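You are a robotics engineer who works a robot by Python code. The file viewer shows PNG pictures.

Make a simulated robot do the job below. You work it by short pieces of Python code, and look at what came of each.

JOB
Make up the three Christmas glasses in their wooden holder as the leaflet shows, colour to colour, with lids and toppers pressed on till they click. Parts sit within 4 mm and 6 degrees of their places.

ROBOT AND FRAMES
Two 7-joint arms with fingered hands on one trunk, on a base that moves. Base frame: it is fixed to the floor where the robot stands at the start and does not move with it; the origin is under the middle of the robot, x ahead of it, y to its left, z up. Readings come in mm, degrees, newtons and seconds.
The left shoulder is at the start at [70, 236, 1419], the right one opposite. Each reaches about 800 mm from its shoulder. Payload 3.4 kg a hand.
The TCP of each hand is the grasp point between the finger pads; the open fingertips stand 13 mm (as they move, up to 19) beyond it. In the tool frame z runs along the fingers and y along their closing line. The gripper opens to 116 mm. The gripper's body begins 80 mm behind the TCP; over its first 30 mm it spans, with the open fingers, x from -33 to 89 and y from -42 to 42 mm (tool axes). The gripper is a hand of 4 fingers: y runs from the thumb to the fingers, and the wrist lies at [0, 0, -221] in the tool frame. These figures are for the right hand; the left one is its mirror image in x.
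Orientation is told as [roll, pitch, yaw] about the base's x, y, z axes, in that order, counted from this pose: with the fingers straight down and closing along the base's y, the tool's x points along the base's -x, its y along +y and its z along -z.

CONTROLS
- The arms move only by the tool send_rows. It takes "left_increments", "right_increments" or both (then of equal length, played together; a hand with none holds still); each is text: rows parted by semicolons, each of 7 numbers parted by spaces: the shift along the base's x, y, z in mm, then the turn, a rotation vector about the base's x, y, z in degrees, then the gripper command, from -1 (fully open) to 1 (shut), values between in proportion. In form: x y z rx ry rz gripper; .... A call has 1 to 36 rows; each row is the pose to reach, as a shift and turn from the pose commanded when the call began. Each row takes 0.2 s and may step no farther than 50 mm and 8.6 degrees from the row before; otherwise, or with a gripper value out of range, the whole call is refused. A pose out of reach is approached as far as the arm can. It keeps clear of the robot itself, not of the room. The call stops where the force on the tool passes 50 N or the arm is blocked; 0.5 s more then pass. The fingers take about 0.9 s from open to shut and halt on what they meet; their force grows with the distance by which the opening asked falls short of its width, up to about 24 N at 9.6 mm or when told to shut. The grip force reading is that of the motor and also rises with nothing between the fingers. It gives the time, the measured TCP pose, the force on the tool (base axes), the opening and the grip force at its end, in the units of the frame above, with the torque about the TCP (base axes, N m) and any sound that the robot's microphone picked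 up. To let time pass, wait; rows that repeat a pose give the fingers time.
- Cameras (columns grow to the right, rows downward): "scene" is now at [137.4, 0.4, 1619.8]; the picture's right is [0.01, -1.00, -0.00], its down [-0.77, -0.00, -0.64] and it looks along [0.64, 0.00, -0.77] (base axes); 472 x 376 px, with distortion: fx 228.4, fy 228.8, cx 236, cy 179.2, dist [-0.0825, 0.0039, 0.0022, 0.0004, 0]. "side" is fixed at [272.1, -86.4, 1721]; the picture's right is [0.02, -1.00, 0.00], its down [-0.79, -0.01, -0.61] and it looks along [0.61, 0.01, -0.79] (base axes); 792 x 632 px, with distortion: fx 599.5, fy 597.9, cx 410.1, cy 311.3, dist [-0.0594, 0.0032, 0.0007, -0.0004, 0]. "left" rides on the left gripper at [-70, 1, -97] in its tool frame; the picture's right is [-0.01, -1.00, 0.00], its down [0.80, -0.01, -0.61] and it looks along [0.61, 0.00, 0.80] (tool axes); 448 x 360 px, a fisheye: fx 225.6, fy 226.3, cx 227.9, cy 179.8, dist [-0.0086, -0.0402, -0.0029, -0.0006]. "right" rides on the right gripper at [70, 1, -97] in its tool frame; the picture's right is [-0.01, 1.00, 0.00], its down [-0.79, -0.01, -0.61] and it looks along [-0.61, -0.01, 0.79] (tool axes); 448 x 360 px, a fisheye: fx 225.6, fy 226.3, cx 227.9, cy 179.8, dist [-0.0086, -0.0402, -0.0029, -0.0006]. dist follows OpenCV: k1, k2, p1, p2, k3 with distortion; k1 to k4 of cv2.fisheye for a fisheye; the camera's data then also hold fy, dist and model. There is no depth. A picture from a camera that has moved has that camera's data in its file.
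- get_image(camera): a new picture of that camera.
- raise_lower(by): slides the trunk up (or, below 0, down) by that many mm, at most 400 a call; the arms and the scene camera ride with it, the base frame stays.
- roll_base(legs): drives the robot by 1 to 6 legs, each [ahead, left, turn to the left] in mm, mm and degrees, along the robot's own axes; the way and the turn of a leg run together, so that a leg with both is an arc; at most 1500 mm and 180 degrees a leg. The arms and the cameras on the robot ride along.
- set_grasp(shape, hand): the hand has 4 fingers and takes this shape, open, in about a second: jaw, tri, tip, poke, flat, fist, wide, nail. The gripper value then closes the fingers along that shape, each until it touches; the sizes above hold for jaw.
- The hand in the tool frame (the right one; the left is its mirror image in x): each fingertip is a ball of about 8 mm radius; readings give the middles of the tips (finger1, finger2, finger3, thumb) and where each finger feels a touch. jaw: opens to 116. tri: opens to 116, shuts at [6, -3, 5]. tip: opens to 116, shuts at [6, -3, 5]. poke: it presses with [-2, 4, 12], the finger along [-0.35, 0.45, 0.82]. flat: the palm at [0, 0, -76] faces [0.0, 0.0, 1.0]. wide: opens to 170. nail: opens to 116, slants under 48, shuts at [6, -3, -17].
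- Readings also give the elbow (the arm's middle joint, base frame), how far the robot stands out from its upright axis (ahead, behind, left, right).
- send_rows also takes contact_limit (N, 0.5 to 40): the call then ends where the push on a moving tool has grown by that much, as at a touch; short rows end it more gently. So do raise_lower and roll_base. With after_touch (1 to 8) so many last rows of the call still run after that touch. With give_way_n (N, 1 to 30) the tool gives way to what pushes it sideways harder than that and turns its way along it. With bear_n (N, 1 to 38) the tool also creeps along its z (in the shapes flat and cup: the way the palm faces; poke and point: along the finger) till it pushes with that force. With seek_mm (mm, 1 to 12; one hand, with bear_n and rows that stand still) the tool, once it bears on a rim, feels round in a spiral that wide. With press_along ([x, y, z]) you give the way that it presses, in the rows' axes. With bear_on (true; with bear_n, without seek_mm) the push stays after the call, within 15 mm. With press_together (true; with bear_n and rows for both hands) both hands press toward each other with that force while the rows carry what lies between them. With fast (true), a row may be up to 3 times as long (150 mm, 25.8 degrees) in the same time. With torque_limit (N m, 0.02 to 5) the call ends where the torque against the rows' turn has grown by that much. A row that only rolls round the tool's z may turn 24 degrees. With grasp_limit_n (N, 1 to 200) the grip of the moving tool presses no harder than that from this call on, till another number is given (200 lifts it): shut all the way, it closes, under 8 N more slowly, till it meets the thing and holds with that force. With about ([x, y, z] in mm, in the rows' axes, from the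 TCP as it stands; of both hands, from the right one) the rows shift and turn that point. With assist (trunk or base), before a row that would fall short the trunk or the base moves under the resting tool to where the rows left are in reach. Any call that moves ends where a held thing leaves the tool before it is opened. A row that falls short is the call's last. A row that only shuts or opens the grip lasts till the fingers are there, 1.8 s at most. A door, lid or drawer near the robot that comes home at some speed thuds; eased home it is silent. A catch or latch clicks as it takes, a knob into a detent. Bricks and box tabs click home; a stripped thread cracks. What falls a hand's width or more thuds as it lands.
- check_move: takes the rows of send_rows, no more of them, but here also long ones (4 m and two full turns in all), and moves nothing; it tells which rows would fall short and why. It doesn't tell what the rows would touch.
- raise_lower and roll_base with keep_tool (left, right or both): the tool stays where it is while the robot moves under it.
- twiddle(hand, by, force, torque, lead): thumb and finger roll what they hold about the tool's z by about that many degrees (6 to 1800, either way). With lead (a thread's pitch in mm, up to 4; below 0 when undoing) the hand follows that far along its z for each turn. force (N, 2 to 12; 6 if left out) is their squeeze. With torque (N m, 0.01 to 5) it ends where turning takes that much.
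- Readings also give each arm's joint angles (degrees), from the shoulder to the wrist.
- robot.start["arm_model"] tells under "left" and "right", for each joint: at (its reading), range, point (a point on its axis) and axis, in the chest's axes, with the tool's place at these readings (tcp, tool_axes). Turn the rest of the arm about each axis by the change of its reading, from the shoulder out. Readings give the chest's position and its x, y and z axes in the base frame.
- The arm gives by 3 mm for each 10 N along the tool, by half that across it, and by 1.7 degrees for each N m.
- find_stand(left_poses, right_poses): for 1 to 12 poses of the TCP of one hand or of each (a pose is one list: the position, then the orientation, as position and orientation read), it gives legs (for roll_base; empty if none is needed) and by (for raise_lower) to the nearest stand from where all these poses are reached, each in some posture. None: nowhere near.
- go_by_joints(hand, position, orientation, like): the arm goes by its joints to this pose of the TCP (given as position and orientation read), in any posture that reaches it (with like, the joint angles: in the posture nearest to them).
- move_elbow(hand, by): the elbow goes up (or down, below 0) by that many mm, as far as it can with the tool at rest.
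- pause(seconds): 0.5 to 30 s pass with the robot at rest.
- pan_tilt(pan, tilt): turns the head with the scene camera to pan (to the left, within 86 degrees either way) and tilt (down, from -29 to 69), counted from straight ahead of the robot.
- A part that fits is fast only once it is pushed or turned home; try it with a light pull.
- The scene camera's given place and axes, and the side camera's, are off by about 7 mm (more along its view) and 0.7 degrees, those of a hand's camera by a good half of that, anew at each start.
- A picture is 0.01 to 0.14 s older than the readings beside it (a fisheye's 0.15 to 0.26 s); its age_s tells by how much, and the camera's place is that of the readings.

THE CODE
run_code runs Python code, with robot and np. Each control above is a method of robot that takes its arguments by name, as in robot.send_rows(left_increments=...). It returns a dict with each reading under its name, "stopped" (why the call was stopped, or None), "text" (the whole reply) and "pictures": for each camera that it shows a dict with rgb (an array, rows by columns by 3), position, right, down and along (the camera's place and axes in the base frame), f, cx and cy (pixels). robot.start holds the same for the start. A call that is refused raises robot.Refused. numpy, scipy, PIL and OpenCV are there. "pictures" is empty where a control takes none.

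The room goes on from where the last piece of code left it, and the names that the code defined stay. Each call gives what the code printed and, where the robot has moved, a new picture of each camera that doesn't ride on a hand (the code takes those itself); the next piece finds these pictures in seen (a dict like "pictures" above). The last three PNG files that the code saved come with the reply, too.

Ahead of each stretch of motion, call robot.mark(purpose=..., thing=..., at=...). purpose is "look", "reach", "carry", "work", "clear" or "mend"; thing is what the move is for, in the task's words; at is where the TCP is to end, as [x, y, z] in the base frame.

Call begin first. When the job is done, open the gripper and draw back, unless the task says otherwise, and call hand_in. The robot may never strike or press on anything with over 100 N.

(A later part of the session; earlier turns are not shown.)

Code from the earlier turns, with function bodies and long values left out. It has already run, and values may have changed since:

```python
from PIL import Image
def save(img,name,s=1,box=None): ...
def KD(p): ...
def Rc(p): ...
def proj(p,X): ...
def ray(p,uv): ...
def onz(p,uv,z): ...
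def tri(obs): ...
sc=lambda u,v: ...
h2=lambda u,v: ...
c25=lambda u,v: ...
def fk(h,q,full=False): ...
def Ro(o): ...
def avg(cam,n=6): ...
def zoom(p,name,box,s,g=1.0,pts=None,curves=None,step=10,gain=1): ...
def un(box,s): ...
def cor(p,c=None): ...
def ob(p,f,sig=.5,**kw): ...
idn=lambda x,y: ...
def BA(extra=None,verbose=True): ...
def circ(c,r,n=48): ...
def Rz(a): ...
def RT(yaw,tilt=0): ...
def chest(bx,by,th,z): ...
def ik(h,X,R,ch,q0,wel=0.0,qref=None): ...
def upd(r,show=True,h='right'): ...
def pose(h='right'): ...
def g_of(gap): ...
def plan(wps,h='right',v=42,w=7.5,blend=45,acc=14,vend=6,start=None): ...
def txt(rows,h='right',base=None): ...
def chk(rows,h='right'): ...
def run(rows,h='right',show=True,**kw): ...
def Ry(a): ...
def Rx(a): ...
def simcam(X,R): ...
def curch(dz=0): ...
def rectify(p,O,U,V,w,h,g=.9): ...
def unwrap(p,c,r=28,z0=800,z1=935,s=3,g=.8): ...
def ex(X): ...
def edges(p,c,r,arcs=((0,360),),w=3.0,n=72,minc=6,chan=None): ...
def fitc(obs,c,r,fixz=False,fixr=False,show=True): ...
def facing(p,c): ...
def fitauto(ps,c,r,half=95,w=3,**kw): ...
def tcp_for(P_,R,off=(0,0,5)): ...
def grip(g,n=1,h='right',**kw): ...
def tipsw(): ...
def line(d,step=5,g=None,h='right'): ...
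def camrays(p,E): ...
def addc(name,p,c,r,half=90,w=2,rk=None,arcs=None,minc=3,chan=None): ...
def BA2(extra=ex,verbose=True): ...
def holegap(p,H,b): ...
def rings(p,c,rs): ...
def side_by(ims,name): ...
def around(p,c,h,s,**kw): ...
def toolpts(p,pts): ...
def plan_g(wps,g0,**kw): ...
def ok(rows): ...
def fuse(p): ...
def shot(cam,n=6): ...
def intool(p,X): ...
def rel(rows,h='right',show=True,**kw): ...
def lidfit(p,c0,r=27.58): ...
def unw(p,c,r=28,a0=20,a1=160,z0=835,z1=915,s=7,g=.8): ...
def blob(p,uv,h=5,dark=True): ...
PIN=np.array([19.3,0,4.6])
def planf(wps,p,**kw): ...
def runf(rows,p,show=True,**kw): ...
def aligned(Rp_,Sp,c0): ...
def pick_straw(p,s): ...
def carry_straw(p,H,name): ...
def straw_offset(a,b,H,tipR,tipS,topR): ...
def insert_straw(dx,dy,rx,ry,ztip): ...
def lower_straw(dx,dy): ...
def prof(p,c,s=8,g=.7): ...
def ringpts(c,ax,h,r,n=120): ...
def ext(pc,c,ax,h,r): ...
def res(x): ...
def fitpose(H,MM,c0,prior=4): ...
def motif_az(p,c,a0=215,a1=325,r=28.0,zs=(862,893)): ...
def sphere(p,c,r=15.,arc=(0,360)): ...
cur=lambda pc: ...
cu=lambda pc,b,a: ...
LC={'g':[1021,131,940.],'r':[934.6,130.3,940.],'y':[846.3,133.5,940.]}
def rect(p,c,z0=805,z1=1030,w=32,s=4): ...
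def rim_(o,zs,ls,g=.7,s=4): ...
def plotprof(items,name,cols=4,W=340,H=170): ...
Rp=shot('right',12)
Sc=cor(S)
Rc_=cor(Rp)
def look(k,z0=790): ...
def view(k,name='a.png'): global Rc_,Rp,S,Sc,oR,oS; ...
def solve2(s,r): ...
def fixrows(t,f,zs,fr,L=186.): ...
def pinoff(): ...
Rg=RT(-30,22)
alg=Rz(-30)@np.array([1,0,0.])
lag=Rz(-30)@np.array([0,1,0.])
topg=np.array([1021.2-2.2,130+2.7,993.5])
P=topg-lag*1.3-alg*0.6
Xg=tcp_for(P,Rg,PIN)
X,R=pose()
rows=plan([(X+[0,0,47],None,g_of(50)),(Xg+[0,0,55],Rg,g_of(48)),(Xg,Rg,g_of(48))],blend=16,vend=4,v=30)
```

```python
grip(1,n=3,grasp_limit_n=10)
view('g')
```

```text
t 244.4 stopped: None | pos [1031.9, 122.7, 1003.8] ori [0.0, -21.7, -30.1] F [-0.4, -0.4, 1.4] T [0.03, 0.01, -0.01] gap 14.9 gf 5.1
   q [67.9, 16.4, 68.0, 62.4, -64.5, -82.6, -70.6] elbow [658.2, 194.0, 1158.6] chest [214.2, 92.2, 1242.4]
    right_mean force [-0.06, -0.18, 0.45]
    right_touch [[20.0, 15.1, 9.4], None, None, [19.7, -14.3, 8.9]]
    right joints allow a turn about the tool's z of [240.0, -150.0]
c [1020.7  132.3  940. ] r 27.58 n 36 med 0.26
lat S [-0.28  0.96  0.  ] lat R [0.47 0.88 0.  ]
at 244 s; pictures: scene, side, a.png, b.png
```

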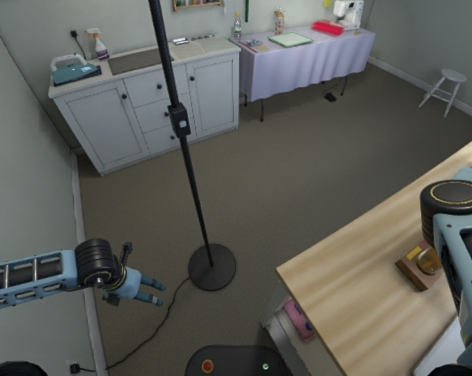

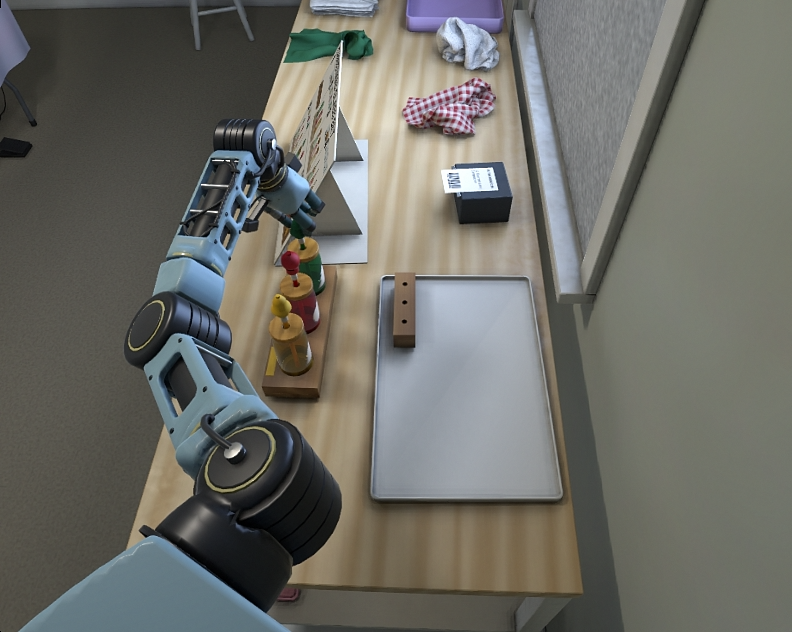

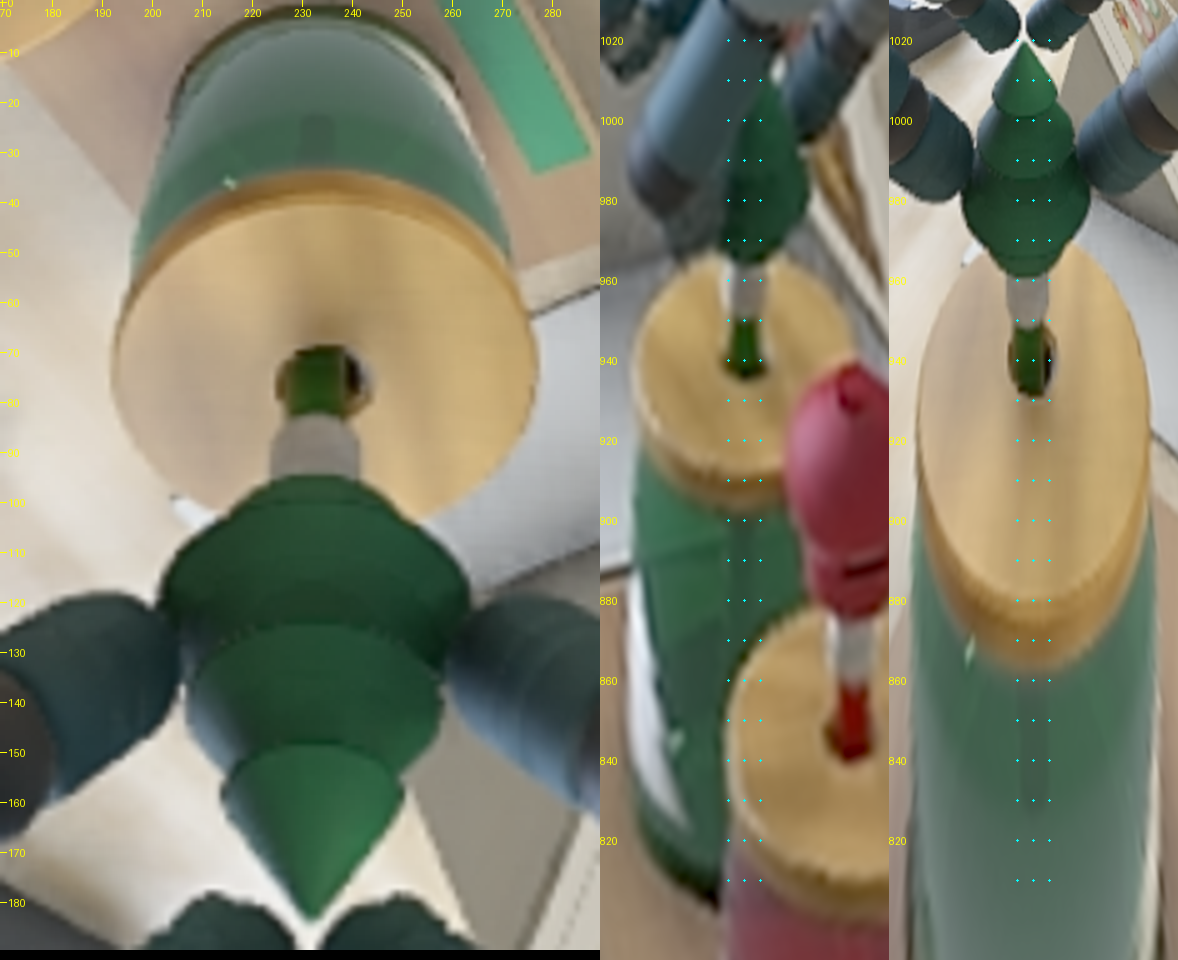

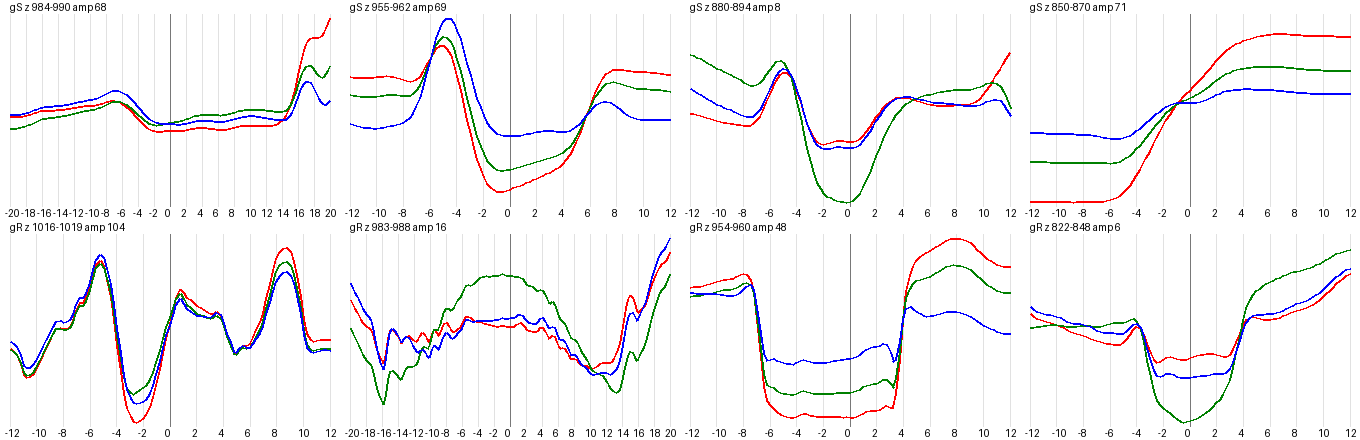

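```python
t=solve2(.5,-1.8);f=solve2(-1.3,0.4);print(t,f)
rows=fixrows(t,f,[0,1.5,3,3.5],[0,.2,.6,1],L=178.)
X,R=pose()
robot.mark(purpose='mend',thing='green straw with its topper, set upright in its glass',at=[float(X[0]-t[0]),float(X[1]-t[1]),float(X[2])])
rel(rows,about=pinoff())
view('g')
```

```text
[-3.14 -0.38] [ 2.22 -0.72]
t 245.8 stopped: None | pos [1035.0, 123.1, 1007.0] ori [-0.9, -20.1, -29.8] F [-0.3, 0.7, 0.0] T [-0.01, 0.02, 0.0] gap 13.3 gf 5.3
   q [69.4, 18.9, 67.6, 58.1, -65.2, -84.0, -69.4] elbow [669.0, 184.0, 1163.5] chest [214.5, 92.1, 1242.4]
    right_touch [[18.8, 12.0, 4.8], None, None, [18.1, -12.0, 4.4]]
    right joints allow a turn about the tool's z of [240.0, -110.0]
c [1021.7  131.4  940. ] r 27.58 n 37 med 0.52
lat S [-0.28  0.96  0.  ] lat R [0.5  0.87 0.  ]
at 246 s; pictures: scene, side, a.png, b.png
```

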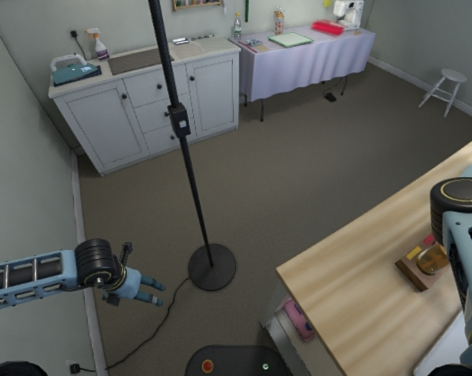

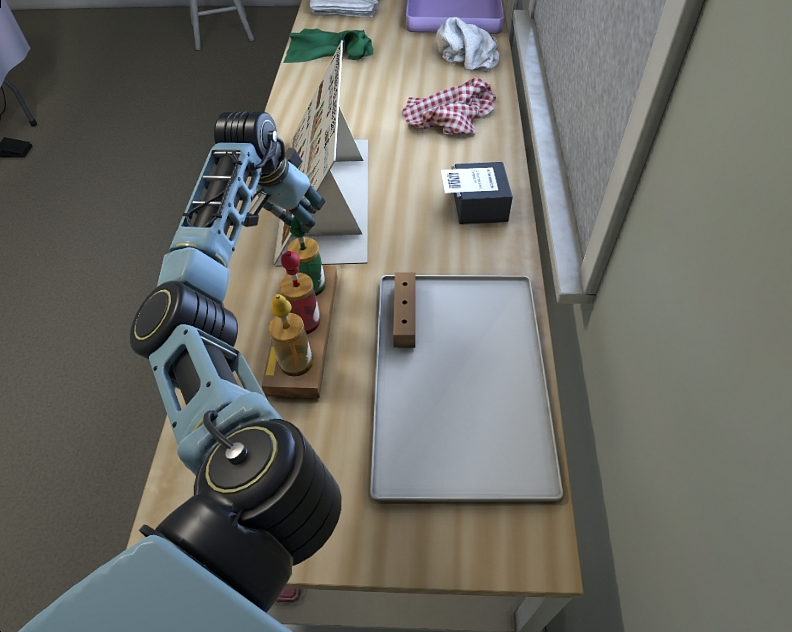

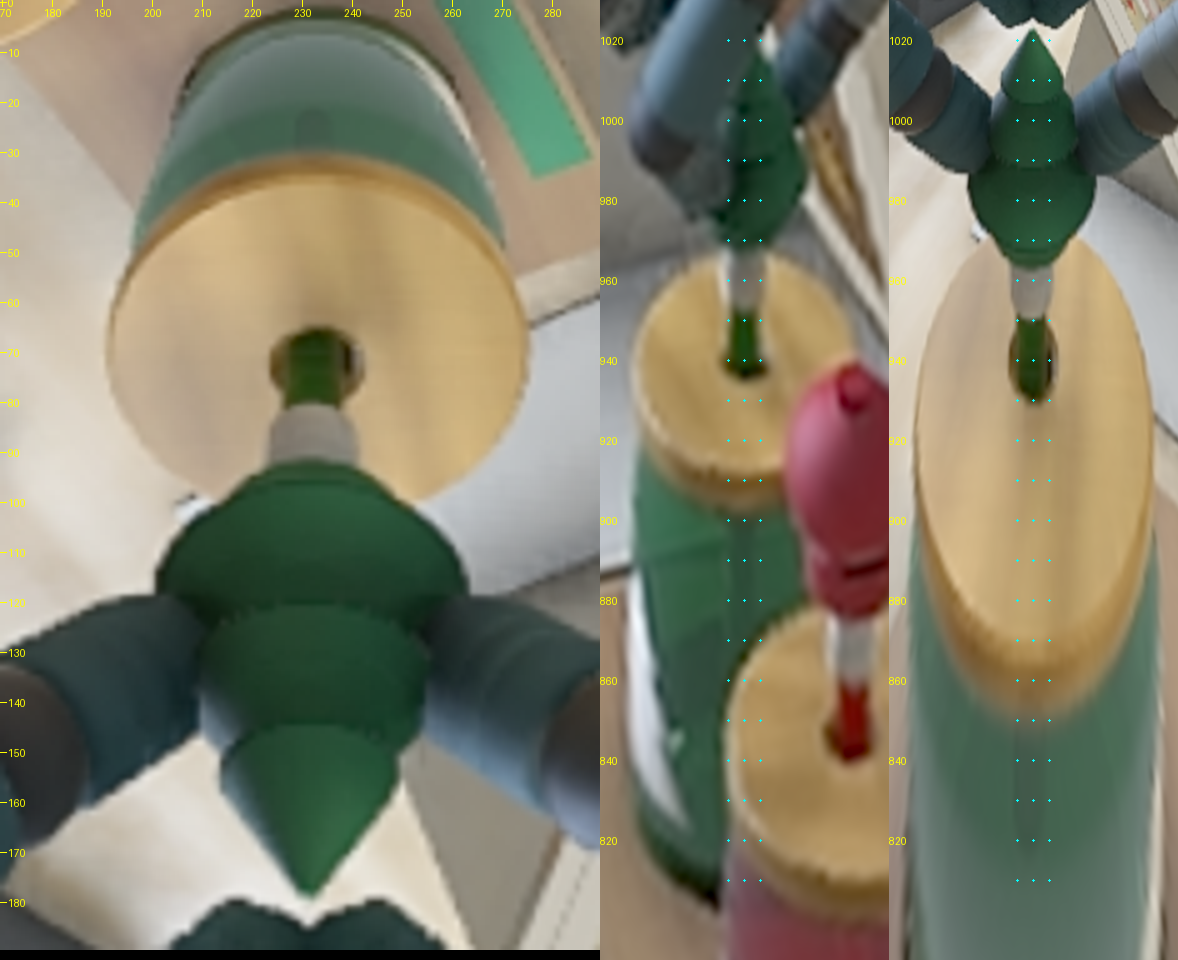

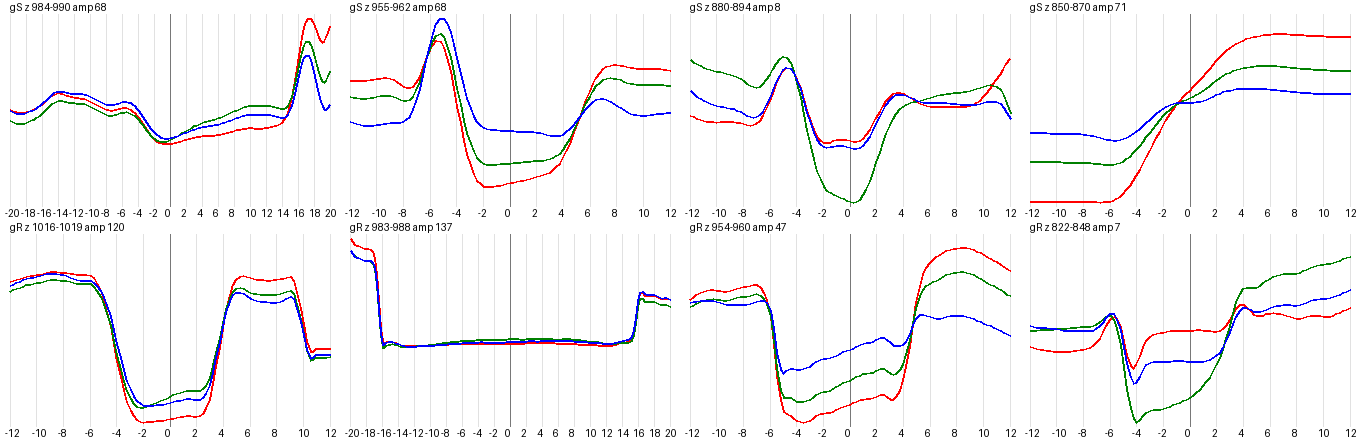

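```python
rel([(0,0,-1,1)])
Xe=np.array([850.,300.,1090.])
robot.mark(purpose='clear',thing='green tree topper',at=[float(v) for v in Xe])
grip(g_of(48))
X,R=pose()
rows=plan([(X+[-3,2,72],None,g_of(48)),(np.array([960,220,1090.]),RT(-36,16),g_of(70)),(Xe,RT(-40,14),-1)],blend=28)
for a in rows: print(a[0].round(0),round(a[2],2),end=' ')
if ok(rows):
    run(rows)
    S=shot('side',24);Rp=shot('right',24);Sc=cor(S);Rc_=cor(Rp)
    ims=[]
    for k in 'gry':
        b,_=fitauto([S],np.array(LC[k]),27.58,half=100,fixr=True,fixz=True)
        a,_=fitauto([Rp],np.array(LC[k]),27.58,half=180,fixr=True,fixz=True)
        for p,c in((S,b),(Rp,a)): ims.append(rim_(*rect(p,c,w=29)[:3]))
    side_by(ims,'a.png')
    Image.fromarray(np.clip(Rp['rgb'],0,255).astype(np.uint8)[::-1,::-1]).resize((1120,900),Image.BICUBIC).save('b.png')
```

```text
t 246.3 stopped: None | pos [1035.2, 123.7, 1006.3] ori [-0.9, -20.1, -29.8] F [0.8, -0.5, -0.2] T [0.01, -0.02, -0.02] gap 12.8 gf 4.6
   q [69.4, 19.0, 67.6, 57.9, -65.1, -83.8, -69.4] elbow [671.6, 183.3, 1163.4] chest [214.6, 92.1, 1242.4]
    right_touch [[19.2, 11.0, 6.1], None, None, [19.4, -11.6, 5.1]]
    right joints allow a turn about the tool's z of [240.0, -110.0]
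t 247.6 stopped: None | pos [1035.2, 123.6, 1006.3] ori [-0.9, -20.1, -29.8] F [0.6, 0.3, -0.6] T [-0.05, 0.01, 0.0] gap 47.0 gf 0.1
   q [69.4, 19.0, 67.6, 57.9, -65.1, -83.8, -69.4] elbow [670.8, 186.6, 1164.0] chest [214.5, 92.1, 1242.4]
    right_mean force [-0.1, 0.17, 0.06]
    right joints allow a turn about the tool's z of [240.0, -110.0]
[1035.  124. 1018.] 0.17 [1034.  125. 1043.] 0.17 [1025.  135. 1076.] 0.15 [1001.  166. 1083.] 0.01 [ 977.  198. 1087.] -0.12 [ 950.  227. 1090.] -0.28 [ 918.  250. 1090.] -0.51 [ 892.  270. 1090.] -0.7 [ 872.  284. 1090.] -0.84 [ 858.  294. 1090.] -0.94 [ 850.  300. 1090.] -1.0 11 every row is in reach
t 251.0 stopped: None | pos [849.8, 298.5, 1089.0] ori [0.0, -14.2, -39.9] F [0.5, 0.6, 0.6] T [-0.03, 0.0, 0.01] gap 116.1 gf 0.0
   q [72.5, -16.6, 54.6, 84.5, -77.9, -106.1, -50.6] elbow [535.0, 288.7, 1174.3] chest [214.0, 93.8, 1242.1]
    right joints allow a turn about the tool's z of [220.0, -120.0]
c [1021.4  130.3  940. ] r 27.58 n 38 med 0.16
c [1019.   132.8  940. ] r 27.58 n 64 med 0.37
c [934.2 130.  940. ] r 27.58 n 40 med 0.29
c [933.7 131.5 940. ] r 27.58 n 67 med 0.24
c [846.3 133.3 940. ] r 27.58 n 33 med 0.07
c [846.  134.7 940. ] r 27.58 n 60 med 0.29
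at 251 s; pictures: scene, side, a.png, b.png
```

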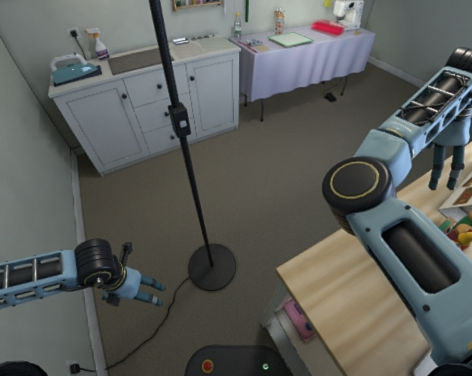

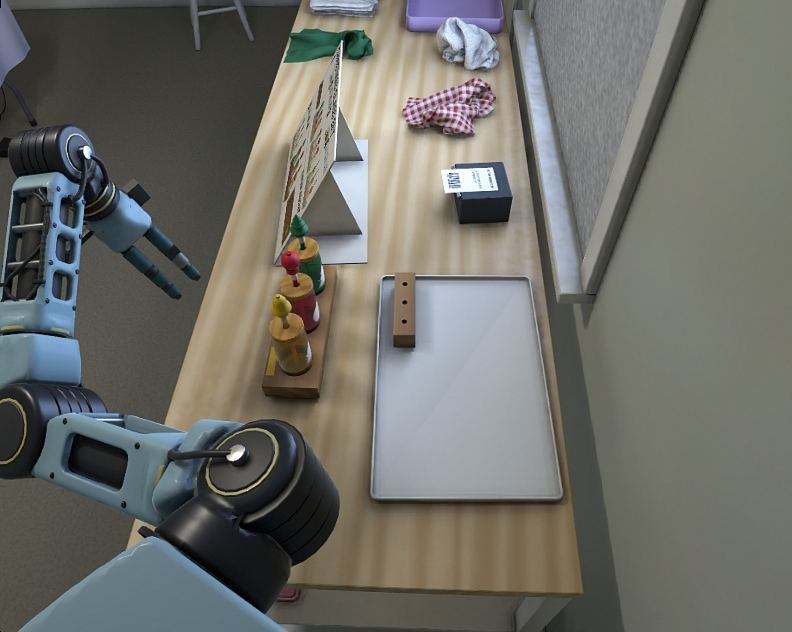

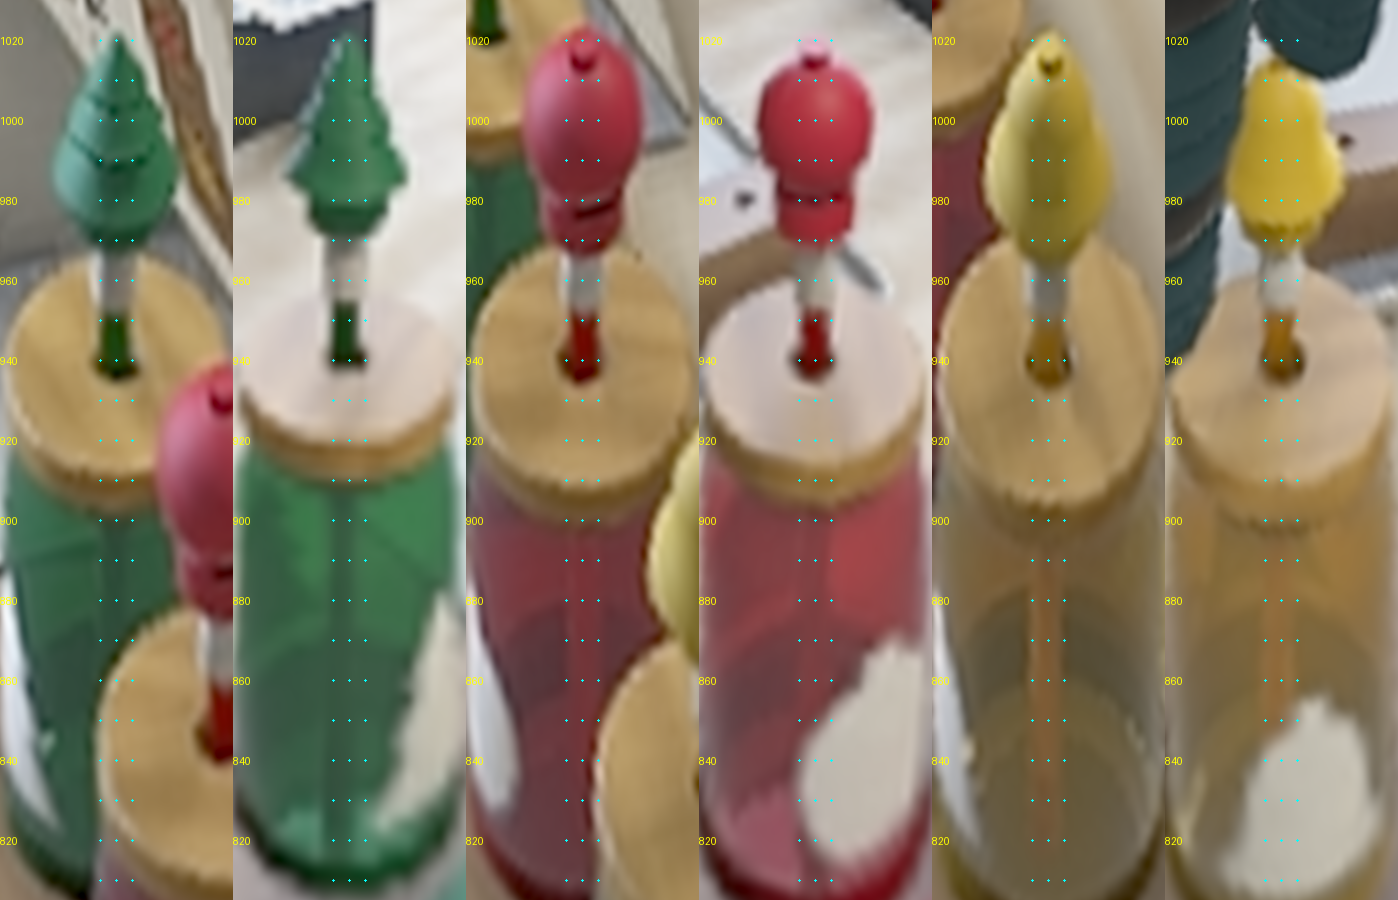

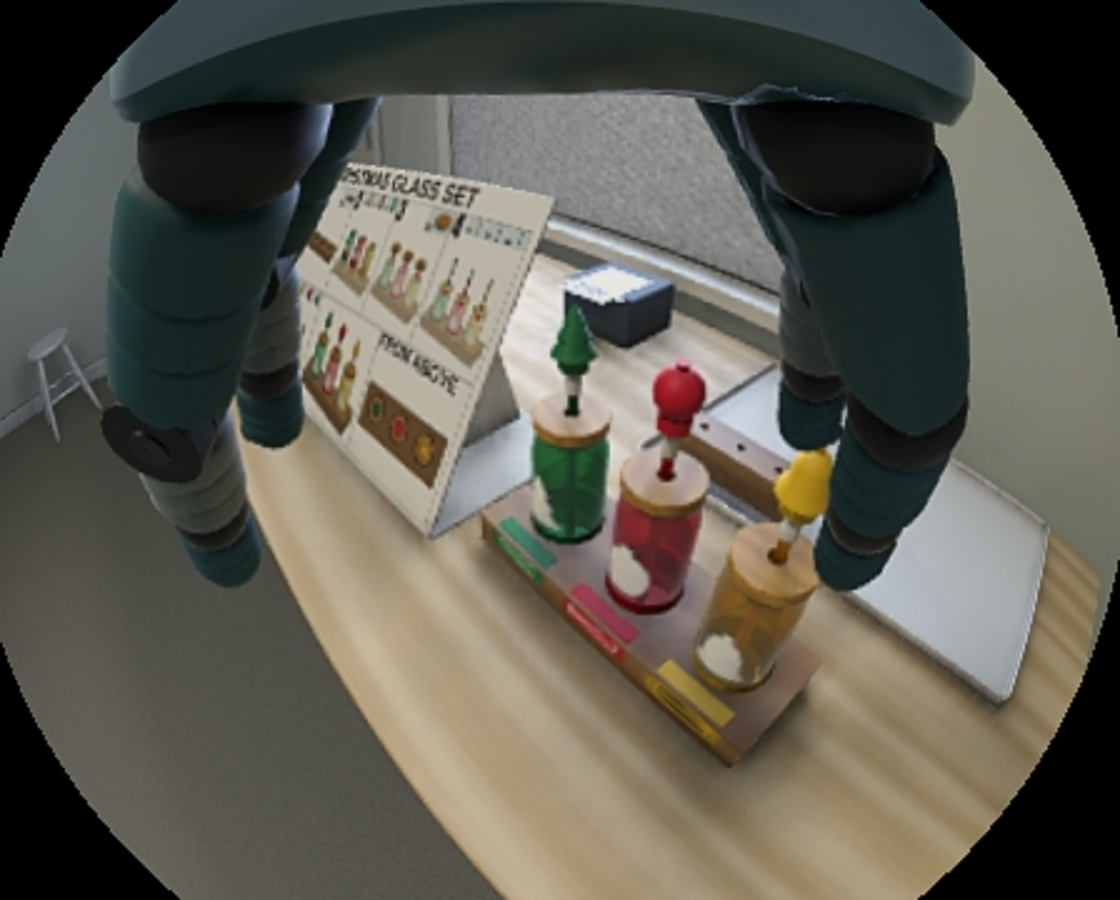

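```python
it=[]
for k in 'gry':
    b,_=fitauto([S],np.array(LC[k]),27.58,half=100,fixr=True,fixz=True)
    a,_=fitauto([Rp],np.array(LC[k]),27.58,half=180,fixr=True,fixz=True)
    for nm,p,c in(('S',S,b),('R',Rp,a)):
        o,zs,ls,lat=rect(p,c,w=36);print(k,nm,lat.round(2))
        for (za,zb,w) in [(956,962,12),(880,896,12),(858,874,12),(836,850,36)]:
            m=(zs>=za)&(zs<=zb);ww=np.abs(ls)<=w;it.append((f'{k}{nm} z {za}-{zb}',ls[ww],o[m].mean(0)[ww]))
plotprof(it,'a.png')
```

```text
c [1021.4  130.3  940. ] r 27.58 n 38 med 0.16
c [1019.   132.8  940. ] r 27.58 n 64 med 0.37
g S [-0.28  0.96  0.  ]
g R [0.68 0.73 0.  ]
c [934.2 130.  940. ] r 27.58 n 40 med 0.29
c [933.7 131.5 940. ] r 27.58 n 67 med 0.24
r S [-0.31  0.95  0.  ]
r R [0.83 0.56 0.  ]
c [846.3 133.3 940. ] r 27.58 n 33 med 0.07
c [846.  134.7 940. ] r 27.58 n 60 med 0.29
y S [-0.36  0.93  0.  ]
y R [0.96 0.27 0.  ]
at 251 s; pictures: a.png
```

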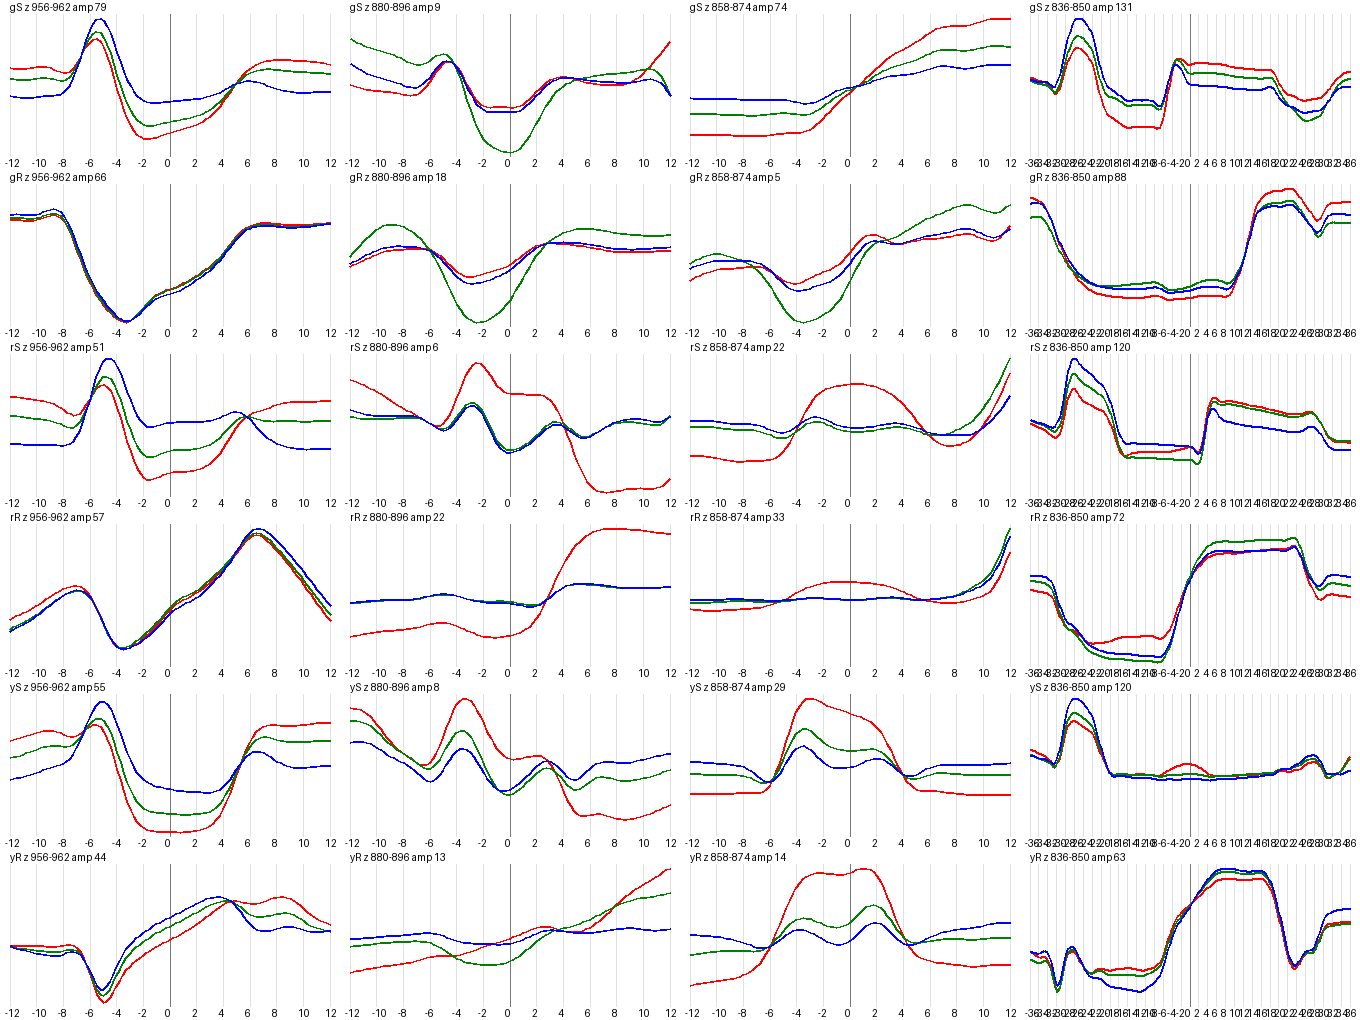

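Request:
hand_in()

```text
Handed in.
```

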